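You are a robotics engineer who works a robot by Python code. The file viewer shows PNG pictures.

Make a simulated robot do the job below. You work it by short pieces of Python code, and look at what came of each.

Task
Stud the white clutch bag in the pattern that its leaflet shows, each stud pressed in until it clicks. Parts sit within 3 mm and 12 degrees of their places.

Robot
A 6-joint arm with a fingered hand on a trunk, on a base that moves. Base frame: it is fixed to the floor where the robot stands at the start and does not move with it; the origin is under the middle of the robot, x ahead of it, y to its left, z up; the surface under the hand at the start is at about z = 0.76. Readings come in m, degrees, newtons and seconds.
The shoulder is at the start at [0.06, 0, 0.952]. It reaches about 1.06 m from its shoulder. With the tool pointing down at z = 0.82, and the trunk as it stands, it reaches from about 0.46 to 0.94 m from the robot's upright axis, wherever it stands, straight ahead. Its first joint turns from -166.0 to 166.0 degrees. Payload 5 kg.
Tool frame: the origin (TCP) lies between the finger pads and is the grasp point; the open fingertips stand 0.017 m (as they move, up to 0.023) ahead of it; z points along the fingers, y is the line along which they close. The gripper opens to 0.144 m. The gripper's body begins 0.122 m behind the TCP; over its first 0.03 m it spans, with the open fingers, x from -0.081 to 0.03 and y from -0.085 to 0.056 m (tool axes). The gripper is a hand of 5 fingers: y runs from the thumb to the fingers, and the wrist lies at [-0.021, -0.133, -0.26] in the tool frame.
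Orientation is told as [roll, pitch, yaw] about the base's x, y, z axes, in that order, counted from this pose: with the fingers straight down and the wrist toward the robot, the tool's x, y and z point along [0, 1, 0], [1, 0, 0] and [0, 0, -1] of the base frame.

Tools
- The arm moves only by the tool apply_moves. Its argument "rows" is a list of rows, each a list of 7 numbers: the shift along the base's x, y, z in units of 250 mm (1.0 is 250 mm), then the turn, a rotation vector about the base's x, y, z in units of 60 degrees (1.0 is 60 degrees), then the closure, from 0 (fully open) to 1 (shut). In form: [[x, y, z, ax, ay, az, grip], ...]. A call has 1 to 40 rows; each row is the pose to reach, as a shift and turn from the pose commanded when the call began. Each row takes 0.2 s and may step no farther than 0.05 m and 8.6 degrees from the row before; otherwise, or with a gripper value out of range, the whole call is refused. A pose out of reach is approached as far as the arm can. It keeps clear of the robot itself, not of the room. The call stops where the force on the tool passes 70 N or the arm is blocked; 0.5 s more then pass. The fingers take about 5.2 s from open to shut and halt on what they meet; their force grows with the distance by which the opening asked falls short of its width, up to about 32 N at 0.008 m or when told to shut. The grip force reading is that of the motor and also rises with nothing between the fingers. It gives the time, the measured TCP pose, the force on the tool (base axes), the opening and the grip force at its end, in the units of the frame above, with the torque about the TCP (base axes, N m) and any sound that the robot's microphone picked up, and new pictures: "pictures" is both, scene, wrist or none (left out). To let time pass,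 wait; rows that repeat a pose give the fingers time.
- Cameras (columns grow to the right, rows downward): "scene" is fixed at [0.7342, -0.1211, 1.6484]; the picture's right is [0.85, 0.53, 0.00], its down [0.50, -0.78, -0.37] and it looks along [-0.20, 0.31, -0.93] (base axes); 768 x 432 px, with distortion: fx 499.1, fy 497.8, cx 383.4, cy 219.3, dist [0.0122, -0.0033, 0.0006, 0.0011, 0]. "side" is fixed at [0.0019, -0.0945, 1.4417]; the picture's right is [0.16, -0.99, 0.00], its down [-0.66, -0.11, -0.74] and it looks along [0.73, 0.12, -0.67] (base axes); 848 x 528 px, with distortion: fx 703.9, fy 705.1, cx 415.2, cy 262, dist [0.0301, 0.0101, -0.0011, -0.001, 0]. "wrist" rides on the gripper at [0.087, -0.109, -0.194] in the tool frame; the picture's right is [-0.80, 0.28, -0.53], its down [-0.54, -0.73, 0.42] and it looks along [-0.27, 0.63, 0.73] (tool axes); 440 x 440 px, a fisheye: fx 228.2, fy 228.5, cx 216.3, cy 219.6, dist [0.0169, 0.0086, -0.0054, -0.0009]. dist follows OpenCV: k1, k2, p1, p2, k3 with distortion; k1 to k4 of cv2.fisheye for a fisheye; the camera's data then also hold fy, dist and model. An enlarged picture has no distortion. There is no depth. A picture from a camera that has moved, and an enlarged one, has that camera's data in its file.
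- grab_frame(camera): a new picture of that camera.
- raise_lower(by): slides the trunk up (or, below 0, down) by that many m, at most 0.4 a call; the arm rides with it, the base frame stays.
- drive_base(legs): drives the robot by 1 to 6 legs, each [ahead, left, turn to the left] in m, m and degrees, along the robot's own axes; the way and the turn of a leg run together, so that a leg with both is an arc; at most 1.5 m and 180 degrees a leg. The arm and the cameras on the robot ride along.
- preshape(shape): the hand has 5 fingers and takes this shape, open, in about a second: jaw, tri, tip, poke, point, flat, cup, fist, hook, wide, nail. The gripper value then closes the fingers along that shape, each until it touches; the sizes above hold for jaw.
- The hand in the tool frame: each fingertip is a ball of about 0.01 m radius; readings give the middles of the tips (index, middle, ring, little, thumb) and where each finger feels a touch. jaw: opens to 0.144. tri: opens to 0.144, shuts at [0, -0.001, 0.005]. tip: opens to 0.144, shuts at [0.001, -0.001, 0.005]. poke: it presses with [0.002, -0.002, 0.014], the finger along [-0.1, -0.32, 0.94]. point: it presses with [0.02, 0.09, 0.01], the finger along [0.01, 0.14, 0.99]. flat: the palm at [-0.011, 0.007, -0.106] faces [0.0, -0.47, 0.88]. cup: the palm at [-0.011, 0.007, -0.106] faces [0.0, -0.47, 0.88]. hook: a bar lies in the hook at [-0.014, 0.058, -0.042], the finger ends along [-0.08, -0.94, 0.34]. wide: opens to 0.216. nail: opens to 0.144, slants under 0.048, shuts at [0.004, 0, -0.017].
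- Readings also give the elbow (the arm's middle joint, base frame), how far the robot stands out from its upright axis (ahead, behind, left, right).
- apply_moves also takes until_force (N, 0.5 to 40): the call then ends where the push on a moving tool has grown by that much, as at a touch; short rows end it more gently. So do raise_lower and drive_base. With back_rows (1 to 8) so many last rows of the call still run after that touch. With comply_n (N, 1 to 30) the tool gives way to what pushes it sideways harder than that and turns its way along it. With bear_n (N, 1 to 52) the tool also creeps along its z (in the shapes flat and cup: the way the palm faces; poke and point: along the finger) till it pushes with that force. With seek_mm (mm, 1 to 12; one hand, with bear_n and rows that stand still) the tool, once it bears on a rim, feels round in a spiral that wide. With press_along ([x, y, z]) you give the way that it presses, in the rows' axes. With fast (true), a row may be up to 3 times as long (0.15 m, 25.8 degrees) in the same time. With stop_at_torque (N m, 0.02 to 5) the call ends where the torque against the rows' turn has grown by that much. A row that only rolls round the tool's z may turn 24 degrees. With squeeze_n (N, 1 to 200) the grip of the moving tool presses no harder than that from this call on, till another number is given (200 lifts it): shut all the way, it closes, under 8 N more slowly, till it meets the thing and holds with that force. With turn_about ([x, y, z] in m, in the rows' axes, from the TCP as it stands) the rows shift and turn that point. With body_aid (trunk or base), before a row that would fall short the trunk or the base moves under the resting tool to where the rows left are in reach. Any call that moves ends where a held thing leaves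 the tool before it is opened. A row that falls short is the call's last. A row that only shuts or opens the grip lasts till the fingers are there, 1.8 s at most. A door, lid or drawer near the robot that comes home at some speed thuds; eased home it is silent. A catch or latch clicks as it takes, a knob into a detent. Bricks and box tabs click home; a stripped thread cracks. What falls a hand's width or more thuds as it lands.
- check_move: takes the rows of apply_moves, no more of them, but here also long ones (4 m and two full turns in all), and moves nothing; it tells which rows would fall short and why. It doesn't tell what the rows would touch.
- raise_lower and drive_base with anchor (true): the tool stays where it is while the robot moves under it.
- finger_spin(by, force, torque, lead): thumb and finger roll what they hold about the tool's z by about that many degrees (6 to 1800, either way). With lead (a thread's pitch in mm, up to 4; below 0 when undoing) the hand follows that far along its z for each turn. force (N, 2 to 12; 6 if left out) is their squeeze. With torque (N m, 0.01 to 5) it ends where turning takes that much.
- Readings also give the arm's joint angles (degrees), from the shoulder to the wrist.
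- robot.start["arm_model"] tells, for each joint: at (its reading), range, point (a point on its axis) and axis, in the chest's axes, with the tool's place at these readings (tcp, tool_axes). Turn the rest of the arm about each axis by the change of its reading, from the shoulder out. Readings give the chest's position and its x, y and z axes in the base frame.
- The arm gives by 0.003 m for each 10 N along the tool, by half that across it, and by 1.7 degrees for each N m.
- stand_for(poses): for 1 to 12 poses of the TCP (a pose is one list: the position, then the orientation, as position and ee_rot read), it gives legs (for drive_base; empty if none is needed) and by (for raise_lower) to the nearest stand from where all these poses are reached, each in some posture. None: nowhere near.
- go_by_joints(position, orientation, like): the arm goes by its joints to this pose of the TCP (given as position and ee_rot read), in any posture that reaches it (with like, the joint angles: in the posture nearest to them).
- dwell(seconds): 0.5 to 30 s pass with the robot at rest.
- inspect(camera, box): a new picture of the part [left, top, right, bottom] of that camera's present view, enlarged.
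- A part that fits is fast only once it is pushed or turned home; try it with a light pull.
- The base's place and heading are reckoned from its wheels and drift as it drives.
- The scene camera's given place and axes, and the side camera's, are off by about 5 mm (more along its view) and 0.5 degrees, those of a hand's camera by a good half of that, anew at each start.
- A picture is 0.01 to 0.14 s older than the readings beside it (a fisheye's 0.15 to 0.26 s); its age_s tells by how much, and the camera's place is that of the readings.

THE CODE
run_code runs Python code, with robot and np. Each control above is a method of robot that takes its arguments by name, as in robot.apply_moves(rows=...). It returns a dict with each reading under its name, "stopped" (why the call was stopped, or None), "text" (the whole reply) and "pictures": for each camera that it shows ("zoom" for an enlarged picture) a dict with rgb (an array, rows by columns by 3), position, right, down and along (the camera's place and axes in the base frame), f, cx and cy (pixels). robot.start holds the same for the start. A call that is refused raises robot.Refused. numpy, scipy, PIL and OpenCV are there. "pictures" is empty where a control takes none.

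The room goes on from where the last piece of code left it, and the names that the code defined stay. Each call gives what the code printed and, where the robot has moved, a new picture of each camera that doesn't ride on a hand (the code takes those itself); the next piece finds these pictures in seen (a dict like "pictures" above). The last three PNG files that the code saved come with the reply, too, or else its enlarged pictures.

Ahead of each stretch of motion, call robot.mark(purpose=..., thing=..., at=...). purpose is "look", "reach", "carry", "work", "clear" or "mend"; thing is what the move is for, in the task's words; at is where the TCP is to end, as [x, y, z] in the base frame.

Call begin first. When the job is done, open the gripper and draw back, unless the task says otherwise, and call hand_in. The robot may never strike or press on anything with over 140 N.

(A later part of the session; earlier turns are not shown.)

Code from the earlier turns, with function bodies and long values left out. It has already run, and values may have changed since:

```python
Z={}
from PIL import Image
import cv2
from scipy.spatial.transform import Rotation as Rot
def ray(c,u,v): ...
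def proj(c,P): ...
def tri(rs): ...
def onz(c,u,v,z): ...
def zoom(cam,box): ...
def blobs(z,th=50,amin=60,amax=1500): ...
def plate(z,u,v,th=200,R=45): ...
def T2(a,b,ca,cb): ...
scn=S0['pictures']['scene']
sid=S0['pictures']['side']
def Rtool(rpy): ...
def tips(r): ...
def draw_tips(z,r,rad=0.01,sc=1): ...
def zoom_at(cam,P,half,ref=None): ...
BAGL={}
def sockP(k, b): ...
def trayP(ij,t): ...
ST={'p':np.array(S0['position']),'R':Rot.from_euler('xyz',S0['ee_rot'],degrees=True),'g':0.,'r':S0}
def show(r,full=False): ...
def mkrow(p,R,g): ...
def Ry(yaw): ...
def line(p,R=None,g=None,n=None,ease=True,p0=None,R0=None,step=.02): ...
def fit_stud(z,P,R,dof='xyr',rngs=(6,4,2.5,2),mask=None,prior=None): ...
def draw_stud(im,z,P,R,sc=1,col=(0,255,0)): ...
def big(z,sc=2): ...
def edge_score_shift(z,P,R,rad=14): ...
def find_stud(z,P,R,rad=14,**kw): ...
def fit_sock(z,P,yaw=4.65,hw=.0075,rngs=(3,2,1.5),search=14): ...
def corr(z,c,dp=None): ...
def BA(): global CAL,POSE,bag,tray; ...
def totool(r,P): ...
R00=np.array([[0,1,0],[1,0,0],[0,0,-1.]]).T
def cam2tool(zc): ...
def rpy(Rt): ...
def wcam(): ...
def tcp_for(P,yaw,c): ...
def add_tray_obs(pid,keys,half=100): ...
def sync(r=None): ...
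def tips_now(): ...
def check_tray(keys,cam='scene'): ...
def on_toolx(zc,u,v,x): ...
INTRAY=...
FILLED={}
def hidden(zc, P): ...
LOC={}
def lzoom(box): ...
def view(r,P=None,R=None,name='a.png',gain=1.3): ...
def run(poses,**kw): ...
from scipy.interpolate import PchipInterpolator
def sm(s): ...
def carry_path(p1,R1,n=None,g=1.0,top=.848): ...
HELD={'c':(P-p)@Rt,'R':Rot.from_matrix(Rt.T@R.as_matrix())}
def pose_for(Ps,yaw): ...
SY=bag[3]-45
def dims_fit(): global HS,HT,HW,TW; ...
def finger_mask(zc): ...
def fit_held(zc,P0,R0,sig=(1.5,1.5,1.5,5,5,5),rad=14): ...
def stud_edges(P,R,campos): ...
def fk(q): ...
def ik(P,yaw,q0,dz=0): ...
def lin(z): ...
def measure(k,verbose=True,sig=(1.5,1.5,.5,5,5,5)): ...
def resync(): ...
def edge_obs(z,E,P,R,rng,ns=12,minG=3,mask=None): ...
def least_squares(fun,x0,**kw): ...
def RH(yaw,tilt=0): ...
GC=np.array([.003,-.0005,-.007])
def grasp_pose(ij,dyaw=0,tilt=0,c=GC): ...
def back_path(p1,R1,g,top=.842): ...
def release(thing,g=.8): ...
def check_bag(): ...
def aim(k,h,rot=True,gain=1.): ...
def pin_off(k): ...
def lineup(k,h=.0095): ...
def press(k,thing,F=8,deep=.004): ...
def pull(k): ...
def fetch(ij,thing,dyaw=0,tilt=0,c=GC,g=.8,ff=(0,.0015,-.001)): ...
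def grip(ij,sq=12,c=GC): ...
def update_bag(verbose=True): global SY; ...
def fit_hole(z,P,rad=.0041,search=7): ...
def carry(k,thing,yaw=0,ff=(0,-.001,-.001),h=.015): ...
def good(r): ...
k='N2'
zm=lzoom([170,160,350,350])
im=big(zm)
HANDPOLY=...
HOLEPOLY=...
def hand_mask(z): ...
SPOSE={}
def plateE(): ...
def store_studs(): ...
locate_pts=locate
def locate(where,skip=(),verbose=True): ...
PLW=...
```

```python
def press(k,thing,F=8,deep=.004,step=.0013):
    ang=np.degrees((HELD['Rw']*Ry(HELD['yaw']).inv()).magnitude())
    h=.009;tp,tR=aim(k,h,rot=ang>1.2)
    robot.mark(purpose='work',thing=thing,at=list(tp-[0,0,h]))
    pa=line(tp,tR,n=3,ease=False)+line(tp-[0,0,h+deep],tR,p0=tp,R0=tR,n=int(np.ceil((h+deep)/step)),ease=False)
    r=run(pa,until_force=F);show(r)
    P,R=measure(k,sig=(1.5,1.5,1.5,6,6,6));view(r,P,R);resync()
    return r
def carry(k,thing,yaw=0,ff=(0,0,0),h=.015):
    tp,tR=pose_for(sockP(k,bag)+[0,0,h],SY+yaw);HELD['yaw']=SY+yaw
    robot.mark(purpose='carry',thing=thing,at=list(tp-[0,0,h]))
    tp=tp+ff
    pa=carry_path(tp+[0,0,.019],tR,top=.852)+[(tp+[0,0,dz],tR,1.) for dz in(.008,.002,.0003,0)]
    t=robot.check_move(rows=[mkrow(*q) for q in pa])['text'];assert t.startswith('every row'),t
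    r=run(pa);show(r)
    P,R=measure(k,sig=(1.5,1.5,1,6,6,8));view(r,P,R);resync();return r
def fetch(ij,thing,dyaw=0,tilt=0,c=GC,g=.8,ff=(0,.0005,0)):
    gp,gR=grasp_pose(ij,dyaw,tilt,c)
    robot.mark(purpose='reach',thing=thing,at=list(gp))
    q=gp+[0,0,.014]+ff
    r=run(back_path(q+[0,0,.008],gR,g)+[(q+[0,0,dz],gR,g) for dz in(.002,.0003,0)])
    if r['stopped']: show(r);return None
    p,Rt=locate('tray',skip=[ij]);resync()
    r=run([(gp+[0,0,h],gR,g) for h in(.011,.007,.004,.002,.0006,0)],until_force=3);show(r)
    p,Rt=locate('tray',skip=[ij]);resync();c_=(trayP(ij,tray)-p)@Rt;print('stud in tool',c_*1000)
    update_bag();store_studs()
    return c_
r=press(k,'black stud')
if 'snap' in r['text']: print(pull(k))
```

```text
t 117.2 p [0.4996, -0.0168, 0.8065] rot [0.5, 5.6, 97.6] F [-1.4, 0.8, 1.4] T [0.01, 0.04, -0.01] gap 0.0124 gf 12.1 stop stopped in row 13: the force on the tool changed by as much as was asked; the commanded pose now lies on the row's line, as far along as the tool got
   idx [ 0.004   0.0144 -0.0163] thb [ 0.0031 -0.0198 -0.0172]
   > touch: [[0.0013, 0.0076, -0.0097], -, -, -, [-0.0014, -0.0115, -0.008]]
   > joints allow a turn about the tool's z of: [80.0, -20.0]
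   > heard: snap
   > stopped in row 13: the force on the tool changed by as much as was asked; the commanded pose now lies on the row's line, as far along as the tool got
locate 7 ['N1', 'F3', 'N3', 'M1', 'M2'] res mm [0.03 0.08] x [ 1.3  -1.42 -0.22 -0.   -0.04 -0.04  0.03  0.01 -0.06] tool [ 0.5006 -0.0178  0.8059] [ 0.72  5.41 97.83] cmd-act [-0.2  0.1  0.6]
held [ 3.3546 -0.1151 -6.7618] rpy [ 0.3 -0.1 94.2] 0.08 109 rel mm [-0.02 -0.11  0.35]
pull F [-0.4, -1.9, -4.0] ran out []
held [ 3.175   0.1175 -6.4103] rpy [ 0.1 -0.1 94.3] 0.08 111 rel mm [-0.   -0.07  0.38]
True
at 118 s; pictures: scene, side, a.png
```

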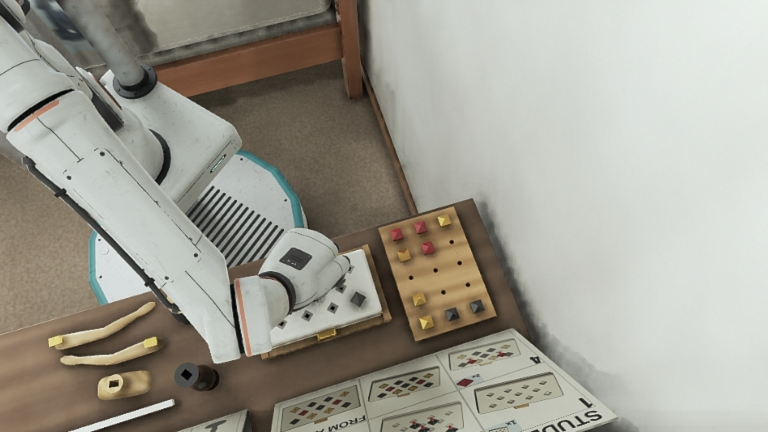

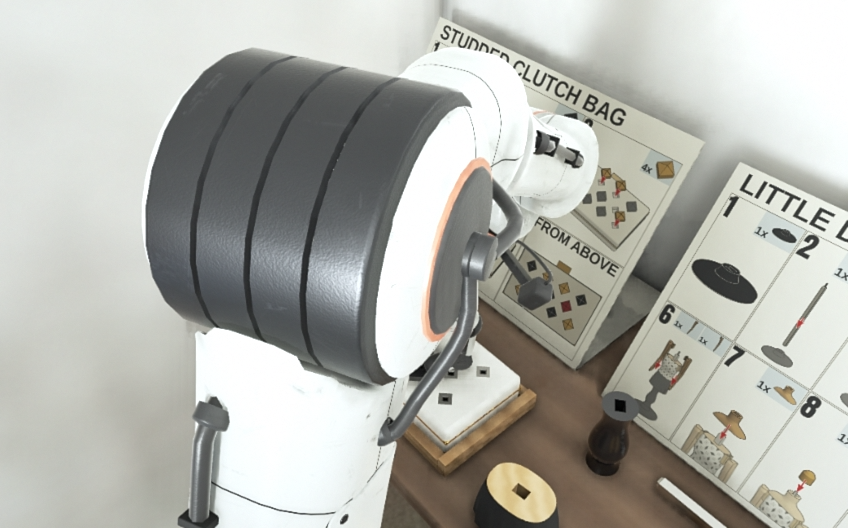

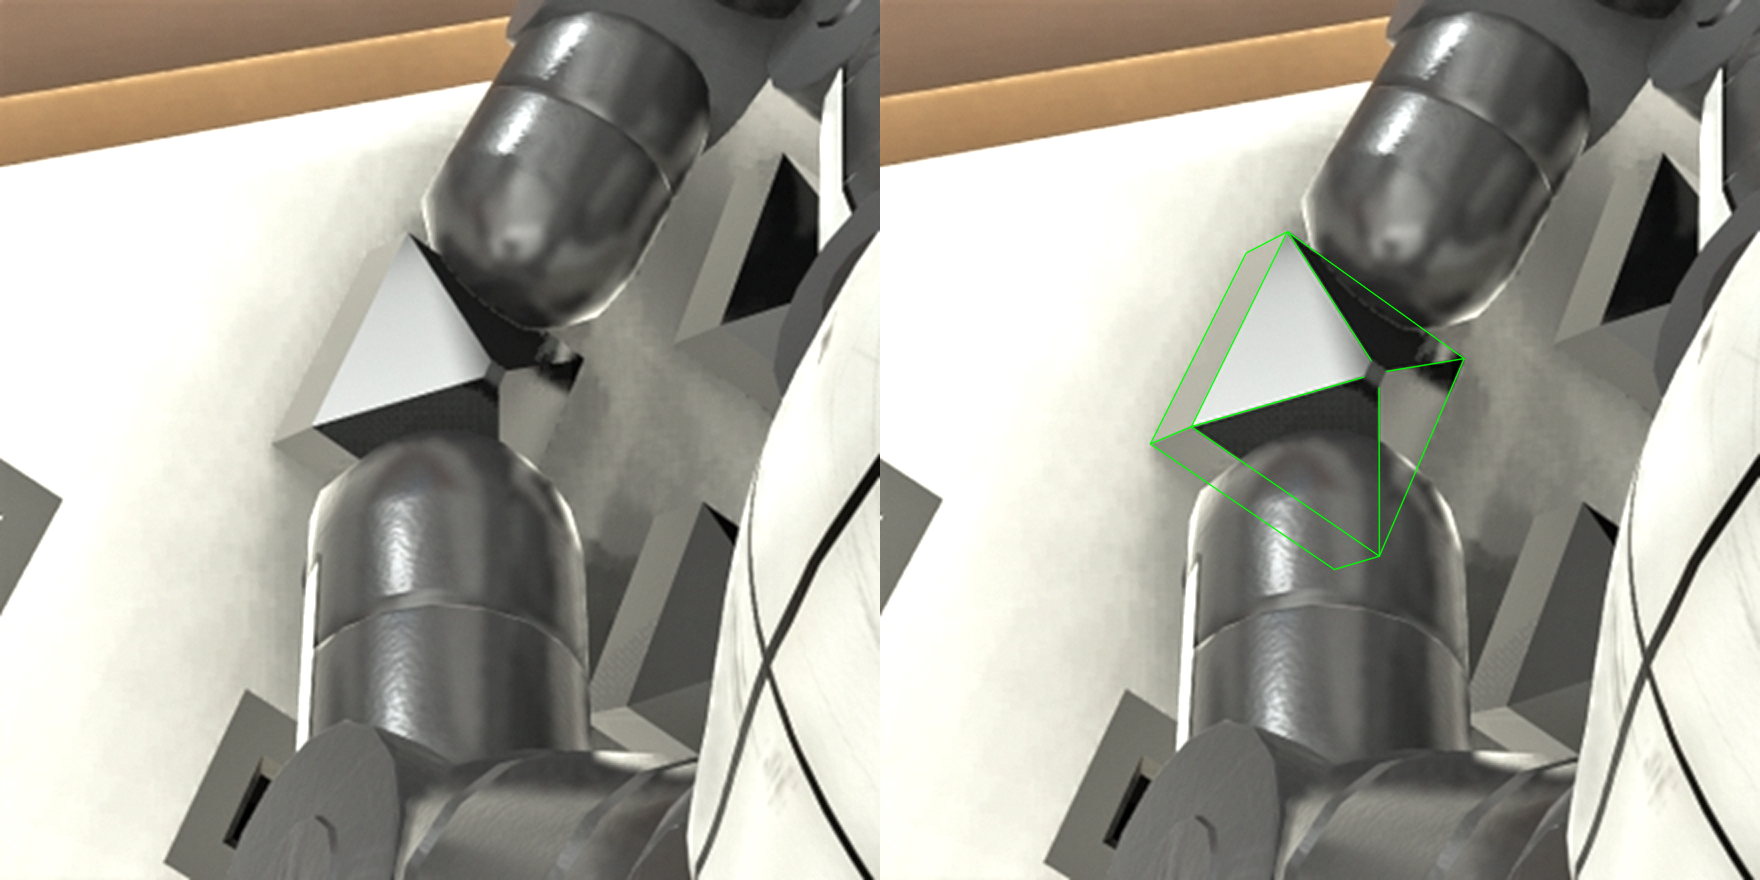

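```python
zs=corr(Z['full_side'],CAL['side']);zn=corr(Z['full_scene'],CAL['scene'])
print(zs['f'],zs['cx'],zs['cy'],zn['f'],zn['cx'],zn['cy'])
def und(c,u,v):
    K=np.array([[c['f'],0,c['cx']],[0,c['fy'],c['cy']],[0,0,1]]);x,y=cv2.undistortPoints(np.array([[[u,v]]],float),K,np.array(c['dist']))[0,0];return c['cx']+c['f']*x,c['cy']+c['f']*y
cs=corr(sid,CAL['side']);cn=corr(scn,CAL['scene'])
BL=tri([ray(cs,*und(sid,364,207)),ray(cn,*und(scn,513,328))]);BR=tri([ray(cs,*und(sid,575,368)),ray(cn,*und(scn,275,404))]);TL=tri([ray(cs,*und(sid,440,17)),ray(cn,*und(scn,617,416))])
print(BL,BR,TL)
nL=np.cross(BR[0]-BL[0],TL[0]-BL[0]);nL/=np.linalg.norm(nL);print(nL)
HP={'little PIP':([-.066,.035,-.058],.011),'little DIP':([-.06,.008,-.065],.01),'little knuckle':([-.069,.05,-.1],.014),'palm':([-.066,0,-.13],.016),'ring PIP':([-.044,.03,-.047],.011)}
for ij,dy,tl in[((2,4),10,-4),((0,4),6,8),((2,3),0,0)]:
    gp,gR=grasp_pose(ij,dy,tl);print(ij,{n_:round(float((gp+gR.as_matrix()@R00@np.array(v[0])-BL[0])@nL-v[1]),3) for n_,v in HP.items()})
```

```text
706.6 417.3 261.0 502.1 384.3 221.0
(array([0.8455, 0.1209, 0.7669]), [np.float64(0.00024935741834737906), np.float64(0.0002493574183472918)]) (array([ 0.572 , -0.1985,  0.7697]), [np.float64(2.994480882972365e-05), np.float64(2.994480882959839e-05)]) (array([0.9573, 0.023 , 1.027 ]), [np.float64(0.00014977109785837308), np.float64(0.00014977109785843721)])
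[-0.6574  0.5672  0.496 ]
(2, 4) {'little PIP': 0.009, 'little DIP': 0.015, 'little knuckle': 0.026, 'palm': 0.036, 'ring PIP': 0.022}
(0, 4) {'little PIP': 0.008, 'little DIP': 0.013, 'little knuckle': 0.025, 'palm': 0.032, 'ring PIP': 0.021}
(2, 3) {'little PIP': 0.04, 'little DIP': 0.049, 'little knuckle': 0.055, 'palm': 0.07, 'ring PIP': 0.053}
at 118 s; pictures: none, as the robot has not moved
```

```python
ROLL=[0]
def RH(yaw,tilt=0): return Ry(yaw)*Rot.from_euler('y',-tilt,degrees=True)*Rot.from_euler('x',ROLL[0],degrees=True)
def release(thing,g=.8,dz=0):
    p0=ST['p']+[0,0,dz];robot.mark(purpose='clear',thing=thing,at=list(p0+[0,0,.02]))
    return run(([(p0,ST['R'],1.)] if dz else [])+[(p0,ST['R'],g)]+[(p0+[0,0,h],ST['R'],g) for h in(.003,.011,.02)])
def pull(k):
    pre=ST['r']['force'][2];F=float(np.clip(pre+2,1.5,8));d=.0005+F*.0004
    r=run(line(ST['p']+[0,0,d],n=3,ease=False),until_force=F+1);print('pull F',r['force'],'stopped' if r['stopped'] else 'ran out',[l for l in r['text'].split('\n') if 'heard' in l])
    P,R=measure(k,verbose=False,sig=(1.5,1.5,1.5,6,6,6));resync();return (P-sockP(k,bag))[2]<.001
r=release('black stud',dz=-.002);FILLED[k]='black';show(r)
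ROLL[0]=-7;C2=np.array([.003,-.0005,-.006])
ij=(2,4);c=fetch(ij,'black stud',10,-4,c=C2,g=.81)
if c is not None and not ST['r']['stopped']: print(grip(ij,c=C2))
else: view(ST['r'],trayP(ij,tray),Ry(tray[3]))
```

```text
t 120.9 p [0.5004, -0.0162, 0.8248] rot [0.5, 5.6, 97.6] F [0.4, -0.6, -0.3] T [0.04, 0.0, 0.01] gap 0.0299 gf 0.0 stop None
   idx [ 0.0033  0.0248 -0.0157] thb [ 0.0026 -0.026  -0.017 ]
   > joints allow a turn about the tool's z of: [80.0, -20.0]
locate 14 [] res 0.19 0.77 dp [ 1.25 -1.12  0.14  0.01 -0.01  0.02  0.    0.  ] tool [0.7785 0.116  0.7861] [-6.78  4.17 59.43] cmd-act [-0.9 -0.6 -1.7]
t 126.6 p [0.7776, 0.116, 0.771] rot [-7.5, 4.0, 59.3] F [-0.6, 0.7, 0.8] T [0.0, -0.01, 0.0] gap 0.0282 gf 0.0 stop None
   idx [ 0.0032  0.0236 -0.0162] thb [ 0.0026 -0.0249 -0.018 ]
   > touch: [[0.008, 0.0189, -0.0065], -, -, -, -]
   > joints allow a turn about the tool's z of: [30.0, -40.0]
locate 14 [] res 0.17 0.44 dp [-0.59 -0.37 -0.08  0.05  0.02  0.02  0.    0.  ] tool [0.7772 0.1158 0.7701] [-7.35  4.04 59.38] cmd-act [ 0.4 -1.   0.3]
stud in tool [ 2.0973 -1.1778 -6.1742]
bag 16 shift [ 0.86 -0.82  0.07] res mm 0.01 0.05 [ 0.5345 -0.0206  0.8123 49.5296]
t 128.7 p [0.7775, 0.116, 0.7712] rot [-7.6, 4.1, 59.4] F [-0.6, 0.4, 1.2] T [0.01, 0.01, 0.0] gap 0.0133 gf 12.4 stop None
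   idx [ 0.0043  0.0163 -0.0152] thb [ 0.0023 -0.0202 -0.0181]
   > mean force: [-0.05, -0.1, 1.29]
   > touch: [[-0.0002, 0.0069, -0.0094], -, -, -, [-0.0018, -0.0123, -0.0075]]
   > joints allow a turn about the tool's z of: [30.0, -40.0]
locate 14 [] res 0.17 0.41 dp [-0.   -1.11 -0.22  0.04  0.01  0.01  0.    0.  ] tool [0.7778 0.115  0.7702] [-7.38  4.05 59.37] cmd-act [-0.2 -0.1  0.2]
gripped [ 3.1104 -0.0846 -6.7099] rpy [ 0.1 -1.  57.7] 0.04 107 rel [0.2 0.7 0.4]
True
at 129 s; pictures: scene, side, a.png
```

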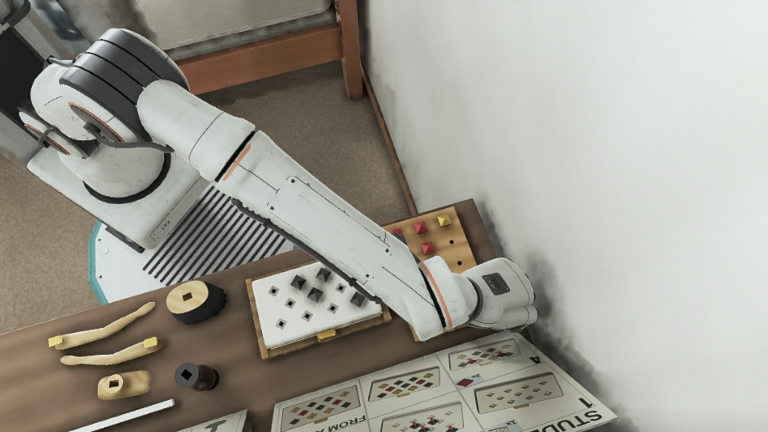

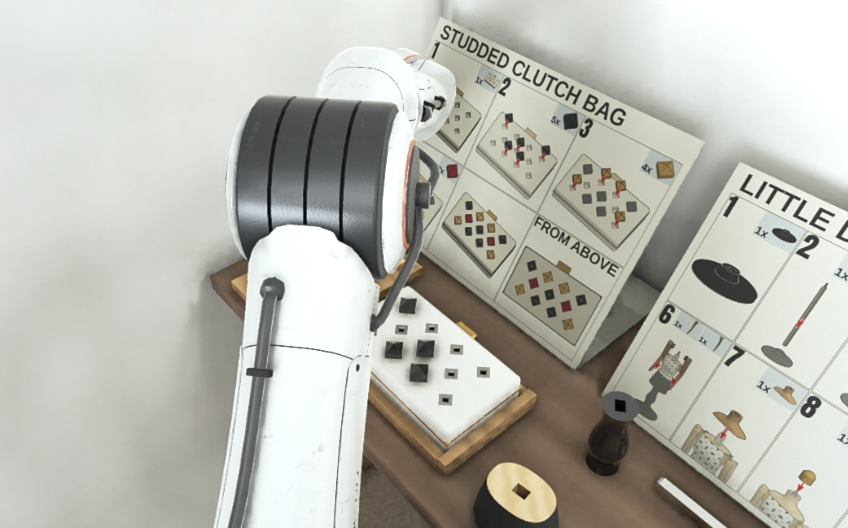

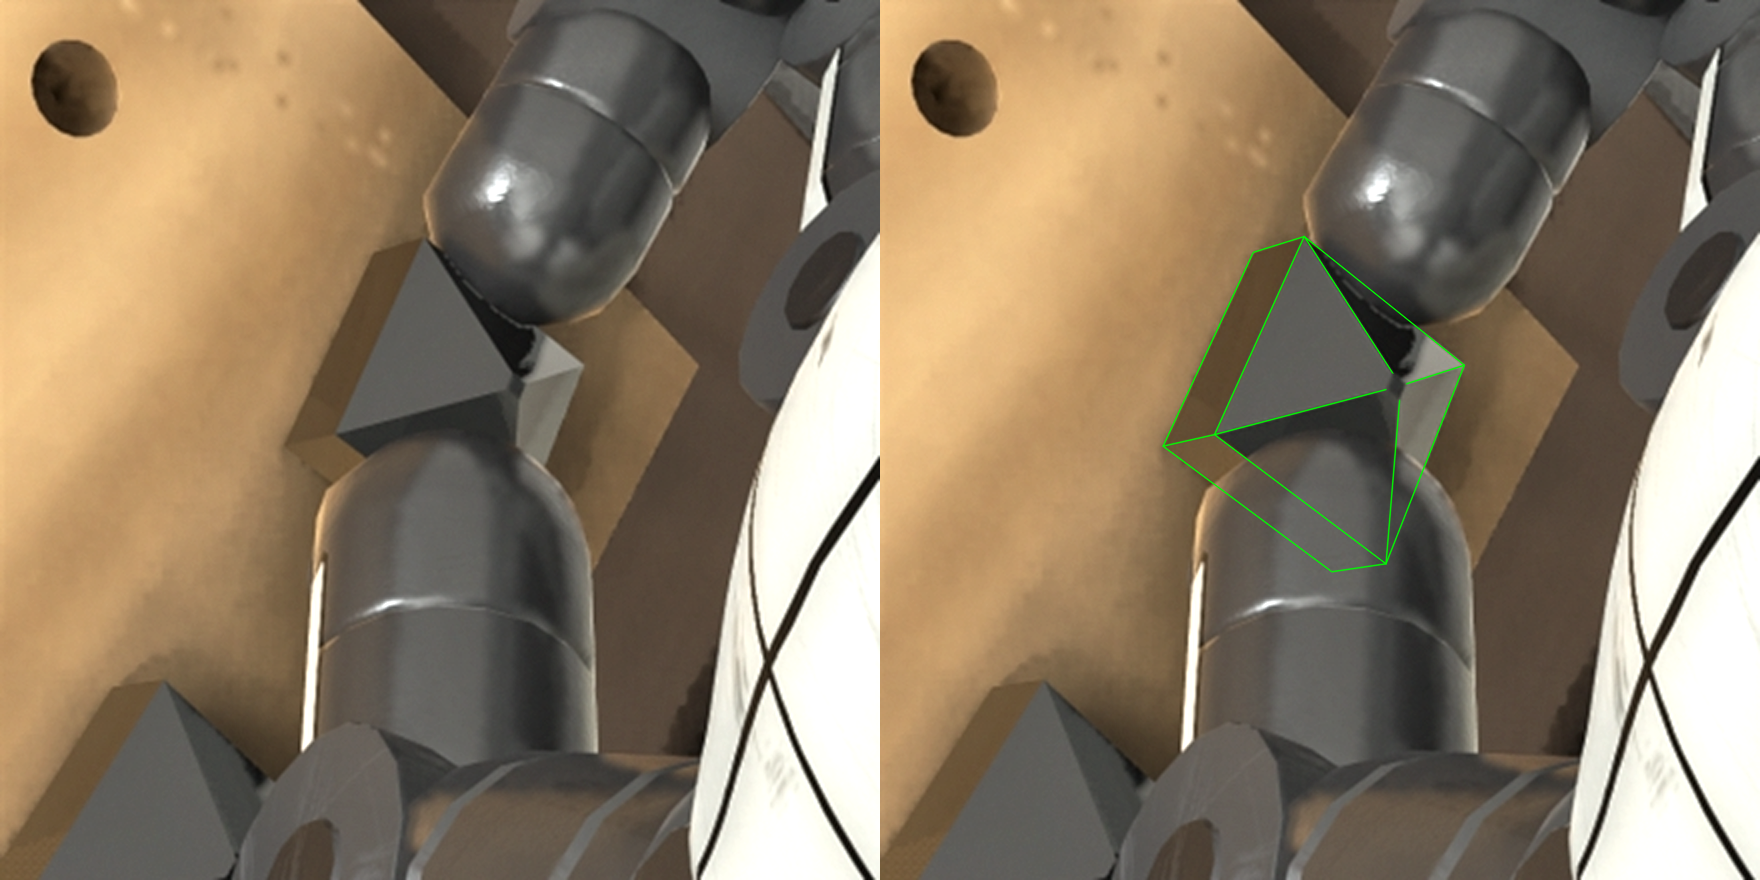

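```python
def good(r): return HELD['e']<.2 and HELD['n']>70 and not r['stopped'] and len(LOC['O'])>=4 and LOC['e']<.08
del INTRAY[ij];k='F3';r=carry(k,'black stud',0,ff=(0,-.0015,0));print(r['joint angles'])
if good(r):
    r=press(k,'black stud')
    if 'snap' in r['text']: print(pull(k))
```

```text
t 133.9 p [0.5131, -0.0955, 0.8229] rot [-7.5, 5.0, 6.1] F [0.1, -0.1, 0.0] T [0.0, 0.03, 0.06] gap 0.0123 gf 12.1 stop None
   idx [ 0.0043  0.0163 -0.0152] thb [ 0.0038 -0.0198 -0.0178]
   > touch: [[0.0001, 0.0083, -0.0093], -, -, -, [-0.0014, -0.0108, -0.0074]]
   > joints allow a turn about the tool's z of: [0.0, 0.0]
locate 19 ['F0', 'N0', 'F1', 'N1', 'F2', 'N2', 'M0', 'M1', 'M2', 'F3', 'N3'] res mm [0.05 0.15] x [-0.15  1.42  0.89 -0.05 -0.07  0.01  0.18  0.    0.02] tool [ 0.5123 -0.0946  0.8223] [-7.38  5.11  6.06] cmd-act [ 1.3 -0.6 -1.2]
held [ 3.1271  0.2418 -6.0813] rpy [-0.9 -1.4  3.7] 0.05 108 rel mm [-1.06 -0.98 15.52]
[15.4, -5.9, 0.0, 132.7, 8.8, 25.0, -43.1]
t 137.3 p [0.5145, -0.0945, 0.808] rot [-6.4, 6.0, 7.4] F [-2.6, 0.1, 2.5] T [0.0, 0.01, 0.01] gap 0.0125 gf 12.1 stop stopped in row 13: the force on the tool changed by as much as was asked; the commanded pose now lies on the row's line, as far along as the tool got
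   idx [ 0.0039  0.015  -0.0166] thb [ 0.0028 -0.0202 -0.0183]
   > touch: [[-0.0005, 0.0073, -0.0094], -, -, -, [-0.0015, -0.0113, -0.0069]]
   > joints allow a turn about the tool's z of: [0.0, -110.0]
   > heard: snap
   > stopped in row 13: the force on the tool changed by as much as was asked; the commanded pose now lies on the row's line, as far along as the tool got
locate 17 ['F0', 'N0', 'F1', 'N1', 'M0', 'F2', 'N2', 'N3', 'M1', 'M2'] res mm [0.03 0.11] x [-1.1   0.42  0.28 -0.21 -0.04 -0.07 -0.03 -0.16  0.01] tool [ 0.5136 -0.0935  0.8066] [-6.26  6.08  7.36] cmd-act [-0.3  0.1  1.4]
held [ 3.0596  0.1205 -5.9872] rpy [ 0.1 -0.1  5.1] 0.06 110 rel mm [ 0.1  -0.17 -0.15]
pull F [-2.8, 1.4, -2.0] ran out []
held [ 2.9784  0.2938 -5.6295] rpy [-0.2 -0.1  5.1] 0.05 110 rel mm [ 0.12 -0.2  -0.11]
True
at 138 s; pictures: scene, side, a.png
```

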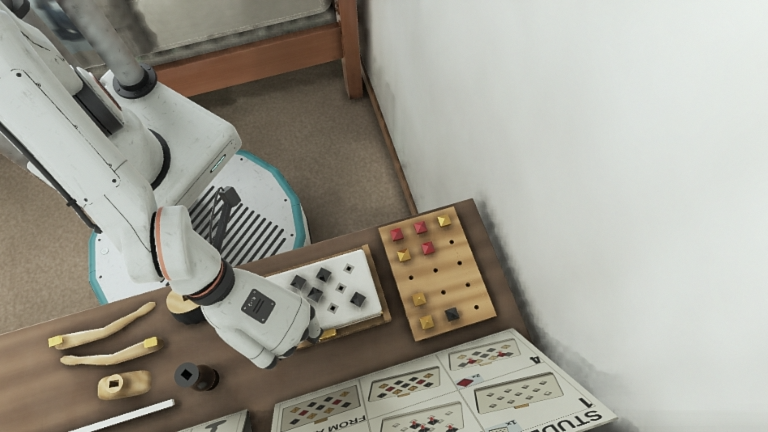

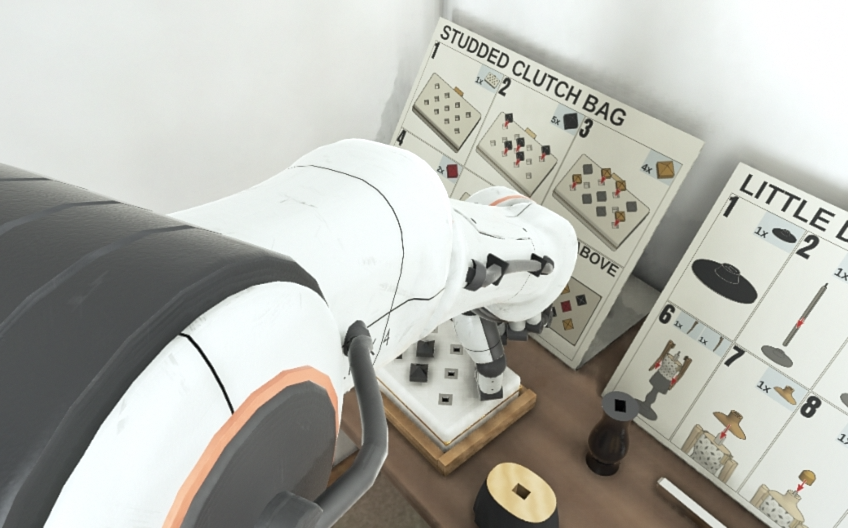

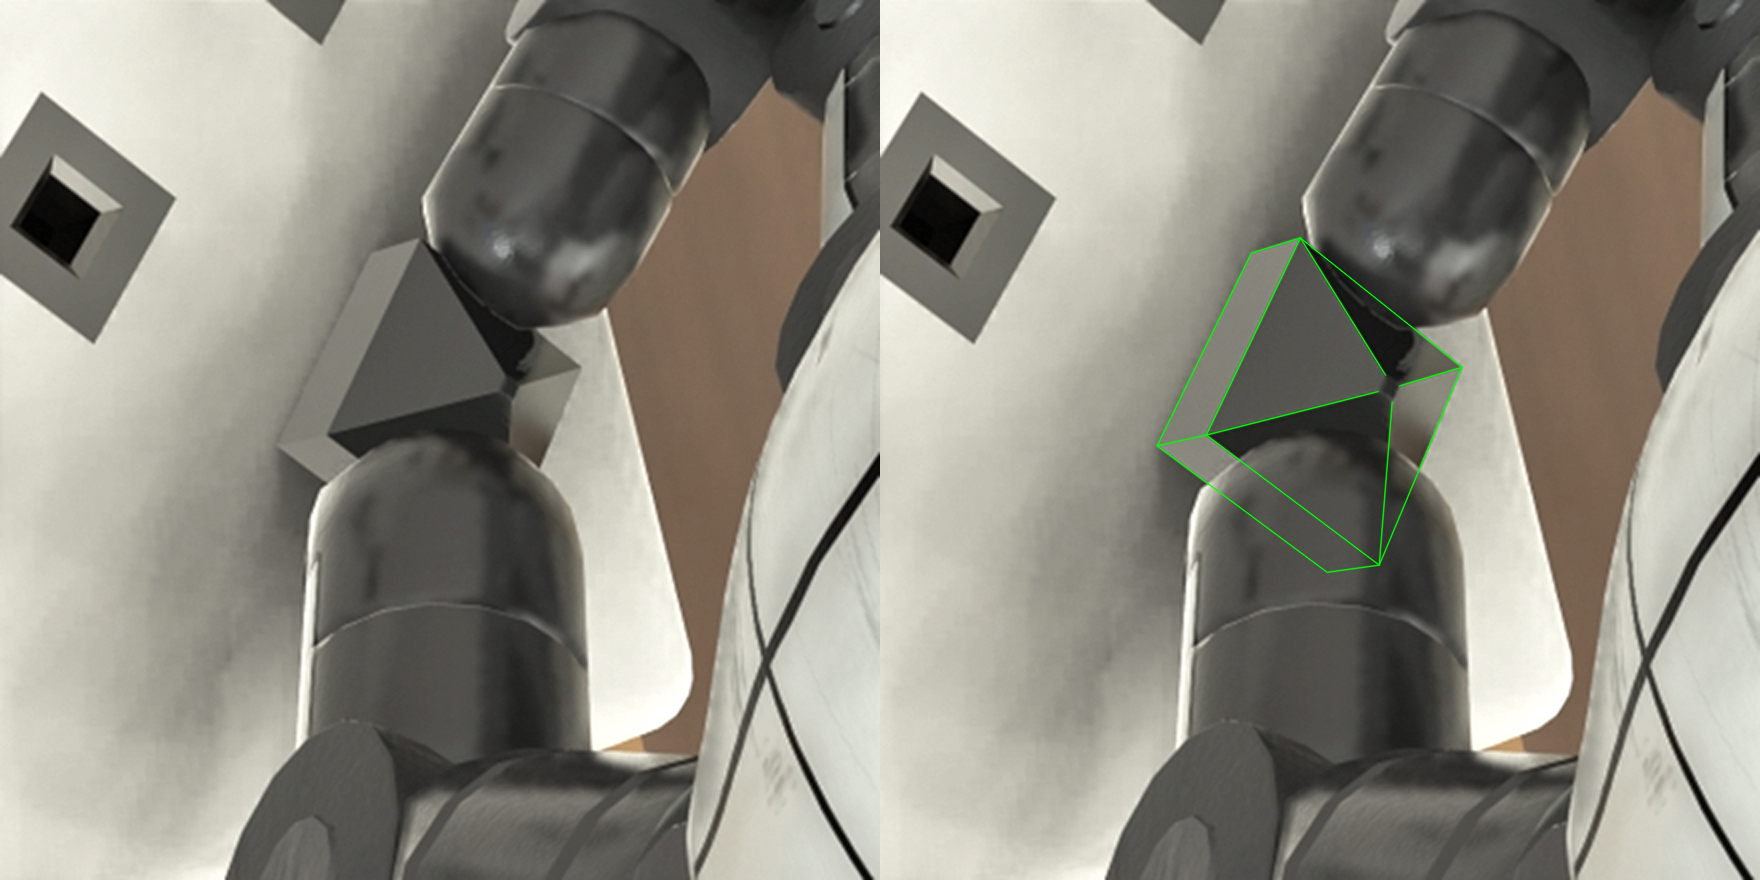

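```python
cw=corr(Z['w0'],CAL['wrist'],POSE[0]);cnb=corr(Z['scene_bag'],CAL['scene']);cst=corr(Z['side_tray'],CAL['side'])
a=np.radians(tray[3]);M=np.array([[np.cos(a),np.sin(a),0],[np.sin(a),-np.cos(a),0],[0,0,1]])
q,e=tri([ray(cw,789/2,592/2),ray(cnb,665,273)]);print('cradle far corner',M@q,e)
q,e=tri([ray(cw,382/2,748/2),ray(cst,392,497)]);print('cradle near corner',M@q,e)
q,e=tri([ray(cw,452/2,765/2),ray(cst,446,478)]);print('gold rim near',M@q,e)
print('bag end',M@onz(cnb,612,200,.807),M@onz(cst,580,363,.810),M@onz(cw,630/2,688/2,.805))
for ij in[(0,0),(0,1),(0,3),(0,4)]:print(ij,M@trayP(ij,tray))
print(M@bag[:3])
q0=np.array(ST['r']['joint angles'])
for kk in[(0,1),(0,3),(0,4)]:
    q=q0.copy()
    for yw in(5,-5,-15,-25,-40):
        q,e=ik(trayP(kk,tray),yw,q);print(kk,yw,np.round(q),round(e,1))
```

```text
cradle far corner [0.4429 0.4901 0.7835] [np.float64(0.0005128790901914076), np.float64(0.0005128790901914238)]
cradle near corner [0.4436 0.3482 0.7835] [np.float64(3.472922023785978e-05), np.float64(3.4729220237921276e-05)]
gold rim near [0.4306 0.3615 0.7941] [np.float64(5.613553881057411e-05), np.float64(5.613553881058863e-05)]
bag end [0.4295 0.4577 0.807 ] [0.4307 0.4173 0.81  ] [0.4308 0.414  0.805 ]
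(0, 0) [0.4999 0.3448 0.776 ]
(0, 1) [0.4999 0.3868 0.776 ]
(0, 3) [0.4999 0.4708 0.776 ]
(0, 4) [0.4999 0.5128 0.776 ]
[0.3317 0.4196 0.8123]
(0, 1) 5 [-13.  12.  -0. 121. -28.  12.  28.] 0.0
(0, 1) -5 [-16.  13.  -0. 121. -53.  19.  58.] 0.0
(0, 1) -15 [-19.  14.  -0. 119. -61.  28.  72.] 0.0
(0, 1) -25 [-21.  15.  -0. 117. -64.  37.  80.] 0.0
(0, 1) -40 [-24.  19.  -0. 112. -65.  51.  88.] 0.0
(0, 3) 5 [ -5.  20.   0. 111.  -3.  14.  -4.] 0.0
(0, 3) -5 [ -8.  20.  -0. 111. -35.  17.  35.] 0.0
(0, 3) -15 [-10.  20.  -0. 110. -51.  25.  57.] 0.0
(0, 3) -25 [-13.  21.   0. 109. -58.  33.  69.] 0.0
(0, 3) -40 [-16.  24.   0. 104. -62.  47.  80.] 0.0
(0, 4) 5 [ -2.  24.   0. 105.   4.  17. -15.] 0.0
(0, 4) -5 [ -4.  23.  -0. 105. -25.  18.  23.] 0.0
(0, 4) -15 [ -7.  24.  -0. 105. -45.  24.  48.] 0.0
(0, 4) -25 [ -9.  25.  -0. 103. -54.  32.  63.] 0.0
(0, 4) -40 [-12.  27.  -0.  99. -60.  46.  75.] 0.0
at 138 s; pictures: none, as the robot has not moved
```

```python
zs=corr(zoom('side',[470,290,570,370]),CAL['side']);zn=corr(zoom('scene',[240,310,330,380]),CAL['scene'])
p,Rt=LOC['p'],LOC['Rt']
HP['middle PIP']=([-.02,.028,-.042],.011)
for nm,zc in(('a.png',zs),('b.png',zn)):
    im=zc['rgb'].copy()
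    for n_,v in HP.items():
        t=p+Rt@np.array(v[0]);uv=proj(zc,t);cv2.circle(im,(int(uv[0]),int(uv[1])),int(zc['f']*v[1]/((t-zc['position'])@zc['along'])),(0,255,0),1);cv2.putText(im,n_,(int(uv[0]),int(uv[1])),0,.4,(255,0,0))
    Image.fromarray(im).save(nm)
```

```text
at 138 s; pictures: a.png, b.png
```

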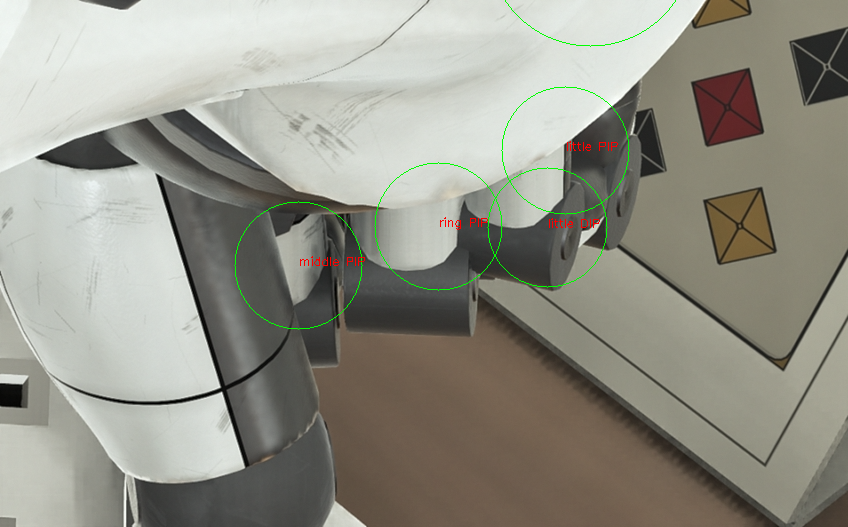

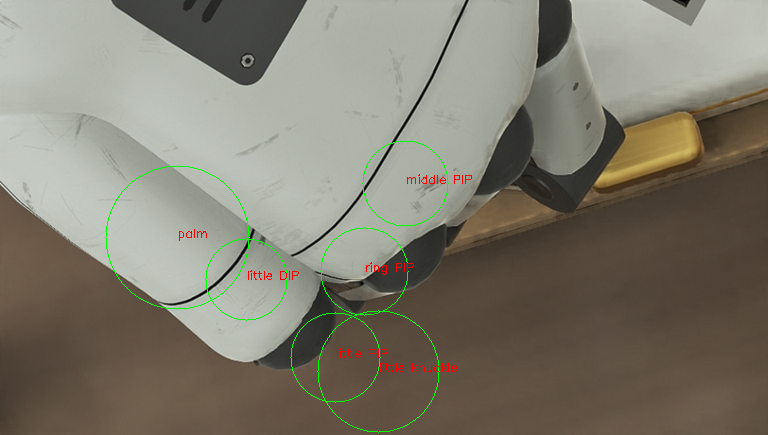

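```python
r=release('black stud');FILLED[k]='black'
ROLL[0]=0;C3=np.array([.003,-.0015,-.0062])
ij=(0,3);c=fetch(ij,'gold stud',0,-4.5,c=C3,g=.815,ff=(.001,.002,0))
if c is not None and not ST['r']['stopped']: ok=grip(ij,c=C3);print(ok)
else: view(ST['r'],trayP(ij,tray),Ry(tray[3]))
```

```text
locate 9 [] res 0.08 0.35 dp [-0.78 -0.43  0.21 -0.03 -0.   -0.08  0.    0.  ] tool [0.6877 0.074  0.7843] [ 0.12  4.84 49.28] cmd-act [-1.1  0.9 -0.6]
t 146.5 p [0.6849, 0.0741, 0.7696] rot [-0.1, 4.4, 49.2] F [-0.8, 0.3, -0.8] T [0.0, 0.02, -0.02] gap 0.0266 gf 0.1 stop None
   idx [ 0.0029  0.0245 -0.0151] thb [ 0.0028 -0.0254 -0.0174]
   > joints allow a turn about the tool's z of: [30.0, -70.0]
locate 9 [] res 0.12 0.38 dp [ 0.8  -0.03  0.1  -0.01 -0.07 -0.06  0.    0.  ] tool [0.6851 0.0727 0.7717] [ 0.    4.45 49.26] cmd-act [ 0.5  0.1 -2. ]
stud in tool [ 2.6849 -0.9901 -4.2679]
bag 10 shift [ 0.09 -0.   -0.04] res mm 0.03 0.14 [ 0.5346 -0.0206  0.8123 49.4858]
t 148.8 p [0.6859, 0.0743, 0.7703] rot [-0.1, 4.5, 49.2] F [0.5, -0.3, 1.8] T [-0.03, 0.02, 0.0] gap 0.0106 gf 11.9 stop None
   idx [ 0.0036  0.0132 -0.0149] thb [ 0.0032 -0.0204 -0.0168]
   > mean force: [-0.08, 0.0, 1.54]
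   > touch: [[-0.0007, 0.0058, -0.0084], -, -, -, [-0.0006, -0.0137, -0.0083]]
   > joints allow a turn about the tool's z of: [30.0, -70.0]
locate 9 [] res 0.09 0.37 dp [-0.85 -0.71 -0.48 -0.   -0.01 -0.09  0.    0.  ] tool [0.686  0.0728 0.7697] [-0.02  4.48 49.27] cmd-act [-0.4 -0.   0.2]
gripped [ 3.0456 -2.6184 -6.6781] rpy [-0.1 -0.9 51.7] 0.03 105 rel [-0.4 -0.7  0.5]
True
at 149 s; pictures: scene, side, a.png
```

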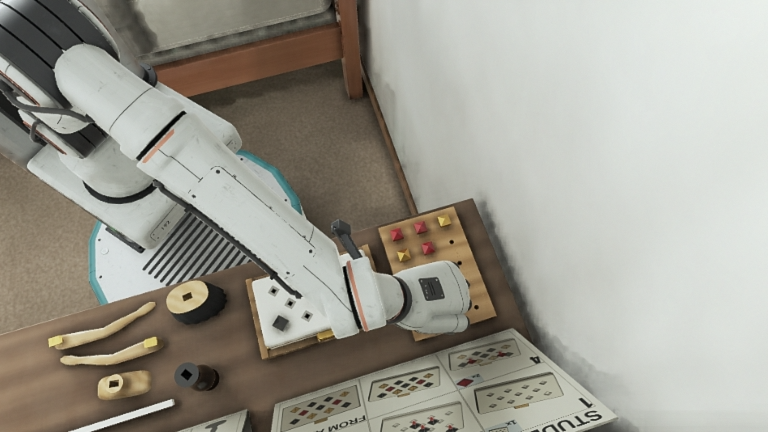

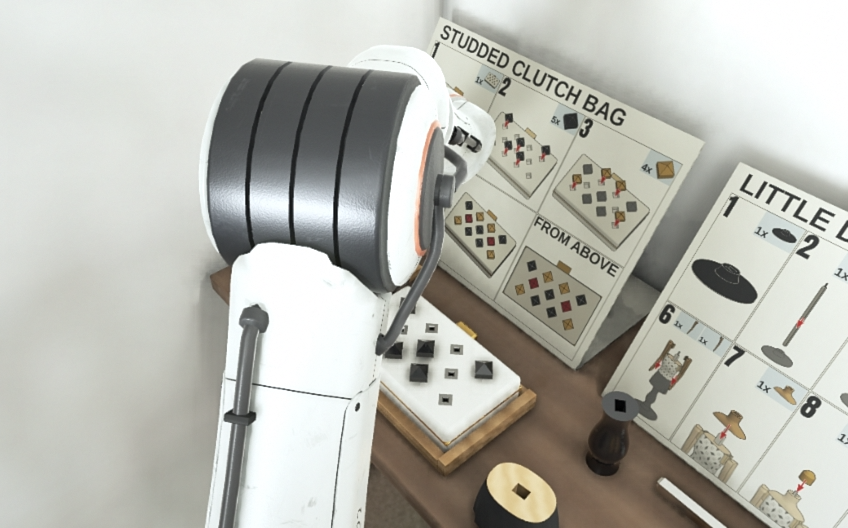

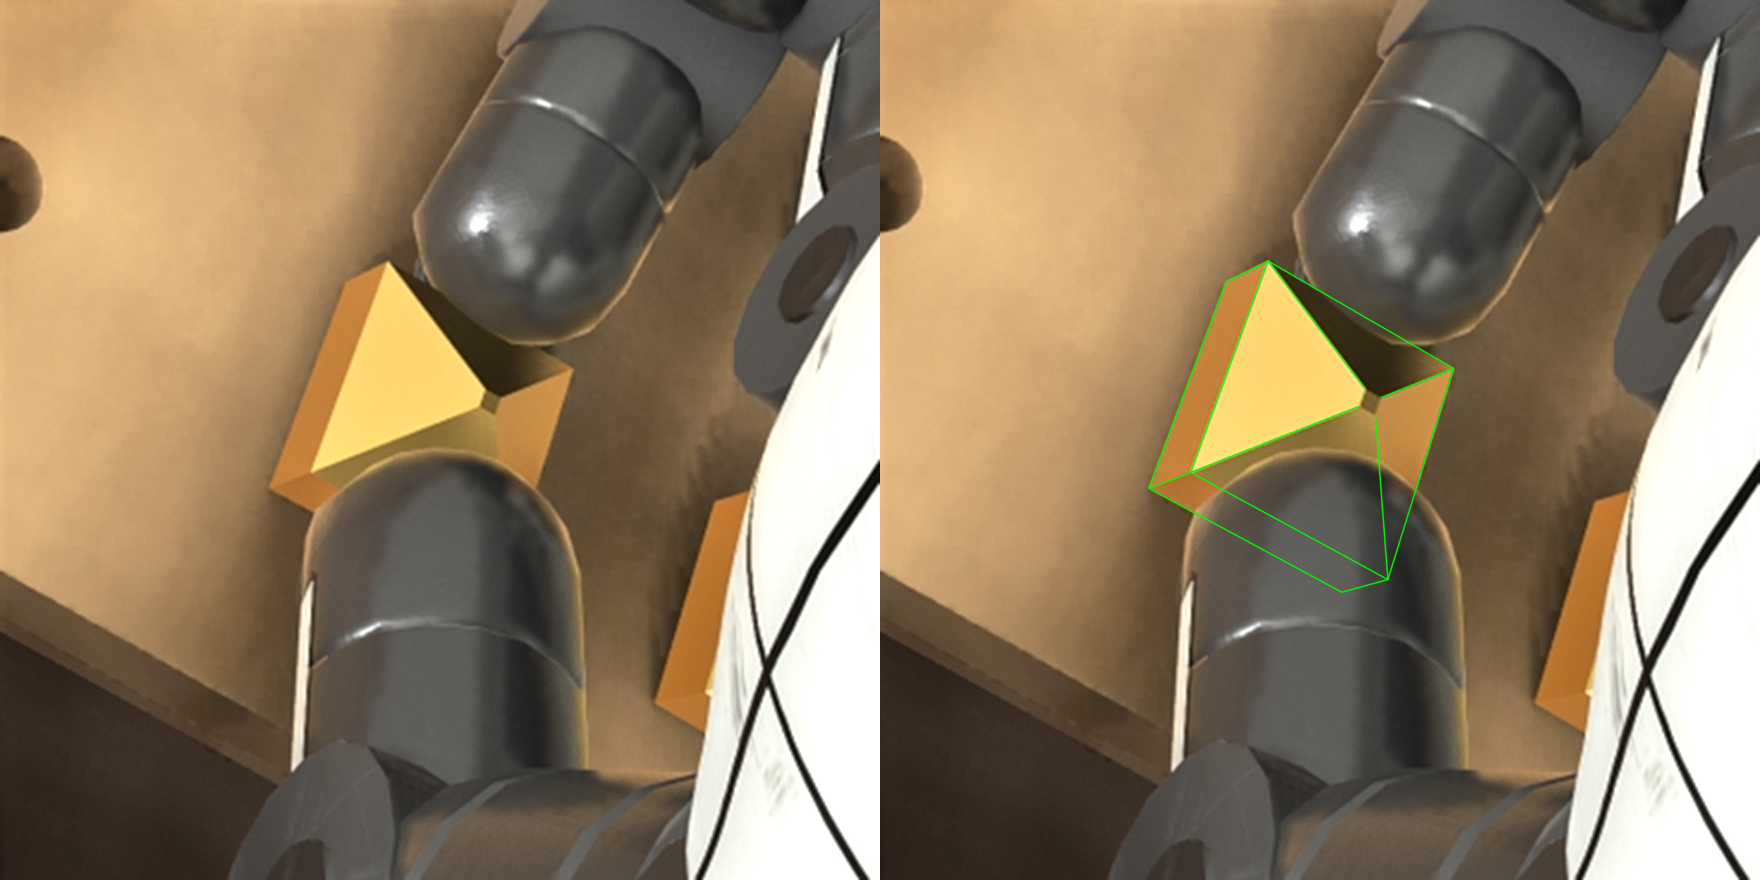

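```python
def hand_pts(held):
    o=0 if held else .006
    S=[([.002,-.019-o,-.0195],.0105),([.001,-.035-o,-.025],.0115),([-.001,-.0505-o,-.030],.0145),([-.002,-.054-o,-.05],.013),([.003,.015+o,-.018],.010),([.003,.036+o,-.026],.012),([-.015,0,-.05],.012),([-.038,0,-.055],.013)]
    if held: S+=[([.003,0,-.002],.004),([.003,0,-.017],.016)]
    return np.array([s[0] for s in S]),np.array([s[1] for s in S])
def world_pts():
    a=np.radians(bag[3]);u,v=np.meshgrid(np.linspace(-.1,.1,51),np.linspace(-.06,.06,31))
    W=[np.c_[bag[0]+u.ravel()*np.cos(a)-v.ravel()*np.sin(a),bag[1]+u.ravel()*np.sin(a)+v.ravel()*np.cos(a),np.full(u.size,bag[2]-dz)] for dz in(0,.008,.016)]
    sq=np.array([[x,y,.015-.007*max(abs(x),abs(y))/.01] for x in np.linspace(-.01,.01,5) for y in np.linspace(-.01,.01,5)])
    W+=[sockP(kk,bag)+Ry(SY).apply(sq) for kk in FILLED]+[trayP(kk,tray)+Ry(tray[3]).apply(sq) for kk in INTRAY]
    return np.vstack(W)
def clearance(pa,held):
    C,rr=hand_pts(held);W=world_pts()
    return np.array([(np.linalg.norm((q+C@(R_.as_matrix()@R00).T)[:,None]-W[None],axis=2).min(1)-rr).min() for q,R_,g_ in pa])
def carry_path(p1,R1,n=None,g=1.0,top=.852):
    p0,R0=ST['p'].copy(),ST['R'];d=np.linalg.norm((p1-p0)[:2]);rv=(R1*R0.inv()).as_rotvec()
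    out=[(p0+[0,0,h],R0,g) for h in(.003,.010,.021,.036)]
    n=n or int(max(10,np.ceil(d/.021),np.degrees(np.linalg.norm(rv))/4.5))
    for t0 in(0,.06,.12,.18):
        zf=PchipInterpolator([-.1,0,.2,.45,.75,1],[p0[2]+.021,p0[2]+.036,top-.012,top+.003,top-.001,p1[2]]);pa=[]
        for i in range(1,n+1):
            t=i/n;s_=sm((t-t0)/(1-t0));q=p0+(p1-p0)*s_;q[2]=zf(t);pa.append((q,Rot.from_rotvec(rv*s_)*R0,g))
        cl=clearance(pa,True)
        if cl.min()>.011:break
    print('carry clearance',t0,np.round(cl*1000));assert cl.min()>.007
    return out+pa
def back_path(p1,R1,g,top=.842):
    p0,R0=ST['p'].copy(),ST['R'];d=np.linalg.norm((p1-p0)[:2]);rv=(R1*R0.inv()).as_rotvec()
    n=int(max(10,np.ceil(d/.02),np.degrees(np.linalg.norm(rv))/3.5))
    for t1 in(.92,.86,.8,.74):
        zf=PchipInterpolator([0,.2,.55,.8,1],[p0[2],top,top,top-.02,p1[2]]);pa=[]
        for i in range(1,n+1):
            t=i/n;s_=sm(t/t1);q=p0+(p1-p0)*s_;q[2]=zf(t);pa.append((q,Rot.from_rotvec(rv*s_)*R0,g))
        cl=clearance(pa,False)
        if cl[:-1].min()>.011:break
    print('back clearance',t1,np.round(cl*1000));assert cl[:-1].min()>.006
    return pa
del INTRAY[ij];k='F1';r=carry(k,'gold stud',90,ff=(0,.0005,0));print(r['joint angles'])
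if good(r):
    r=press(k,'gold stud')
    if 'snap' in r['text']: print(pull(k))
```

```text
carry clearance 0 [35. 47. 50. 43. 37. 27. 25. 30. 31. 25.]
t 152.6 p [0.573, -0.0197, 0.8195] rot [-0.2, 5.5, 92.1] F [-0.3, 0.1, -0.9] T [-0.02, 0.02, 0.01] gap 0.01 gf 12.3 stop None
   idx [ 0.0057  0.0129 -0.0151] thb [ 0.0028 -0.0218 -0.0164]
   > touch: [[-0.0012, 0.0059, -0.0081], -, -, -, [-0.0013, -0.0141, -0.0068]]
   > joints allow a turn about the tool's z of: [70.0, -30.0]
locate 12 ['N0', 'F1', 'N1', 'F2', 'N2', 'F3', 'M0', 'M1', 'M2', 'F0', 'N3'] res mm [0.03 0.07] x [ 1.33 -2.39  0.35 -0.02 -0.07 -0.05  0.04  0.08  0.04] tool [ 0.5736 -0.0214  0.8201] [-0.01  5.4  92.18] cmd-act [0.2 1.3 0.4]
held [ 3.6342 -2.7633 -6.4211] rpy [-0.4 -1.1 92.7] 0.08 109 rel mm [-0.8  -1.01 14.39]
[13.3, 23.3, 0.0, 96.4, 7.0, 86.0, -143.8]
t 155.8 p [0.5733, -0.0188, 0.8061] rot [0.2, 6.1, 94.2] F [-3.1, -0.8, 1.1] T [0.01, -0.02, -0.01] gap 0.0102 gf 12.6 stop stopped in row 13: the force on the tool changed by as much as was asked; the commanded pose now lies on the row's line, as far along as the tool got
   idx [ 0.0057  0.0129 -0.0151] thb [ 0.0028 -0.0218 -0.0164]
   > touch: [[-0.0007, 0.0062, -0.0087], -, -, -, [-0.0007, -0.0153, -0.0073]]
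   > joints allow a turn about the tool's z of: [70.0, -30.0]
   > heard: snap
   > stopped in row 13: the force on the tool changed by as much as was asked; the commanded pose now lies on the row's line, as far along as the tool got
locate 11 ['F0', 'N0', 'N1', 'F2', 'N2', 'M0', 'M1', 'F3', 'N3', 'M2'] res mm [0.03 0.07] x [ 0.92 -1.9  -0.64 -0.01 -0.09 -0.03  0.   -0.03  0.04] tool [ 0.574  -0.0202  0.8058] [ 0.35  6.04 94.19] cmd-act [ 0.3 -0.2  0.3]
held [ 3.4097 -3.1672 -6.537 ] rpy [ 0.   0.2 96.2] 0.06 100 rel mm [-0.04 -0.19  0.36]
pull F [-3.3, -1.0, -2.2] ran out []
held [ 3.4111 -3.1565 -6.5513] rpy [ 0.   0.2 96.2] 0.05 100 rel mm [-0.04 -0.19  0.36]
True
at 157 s; pictures: scene, side, a.png
```

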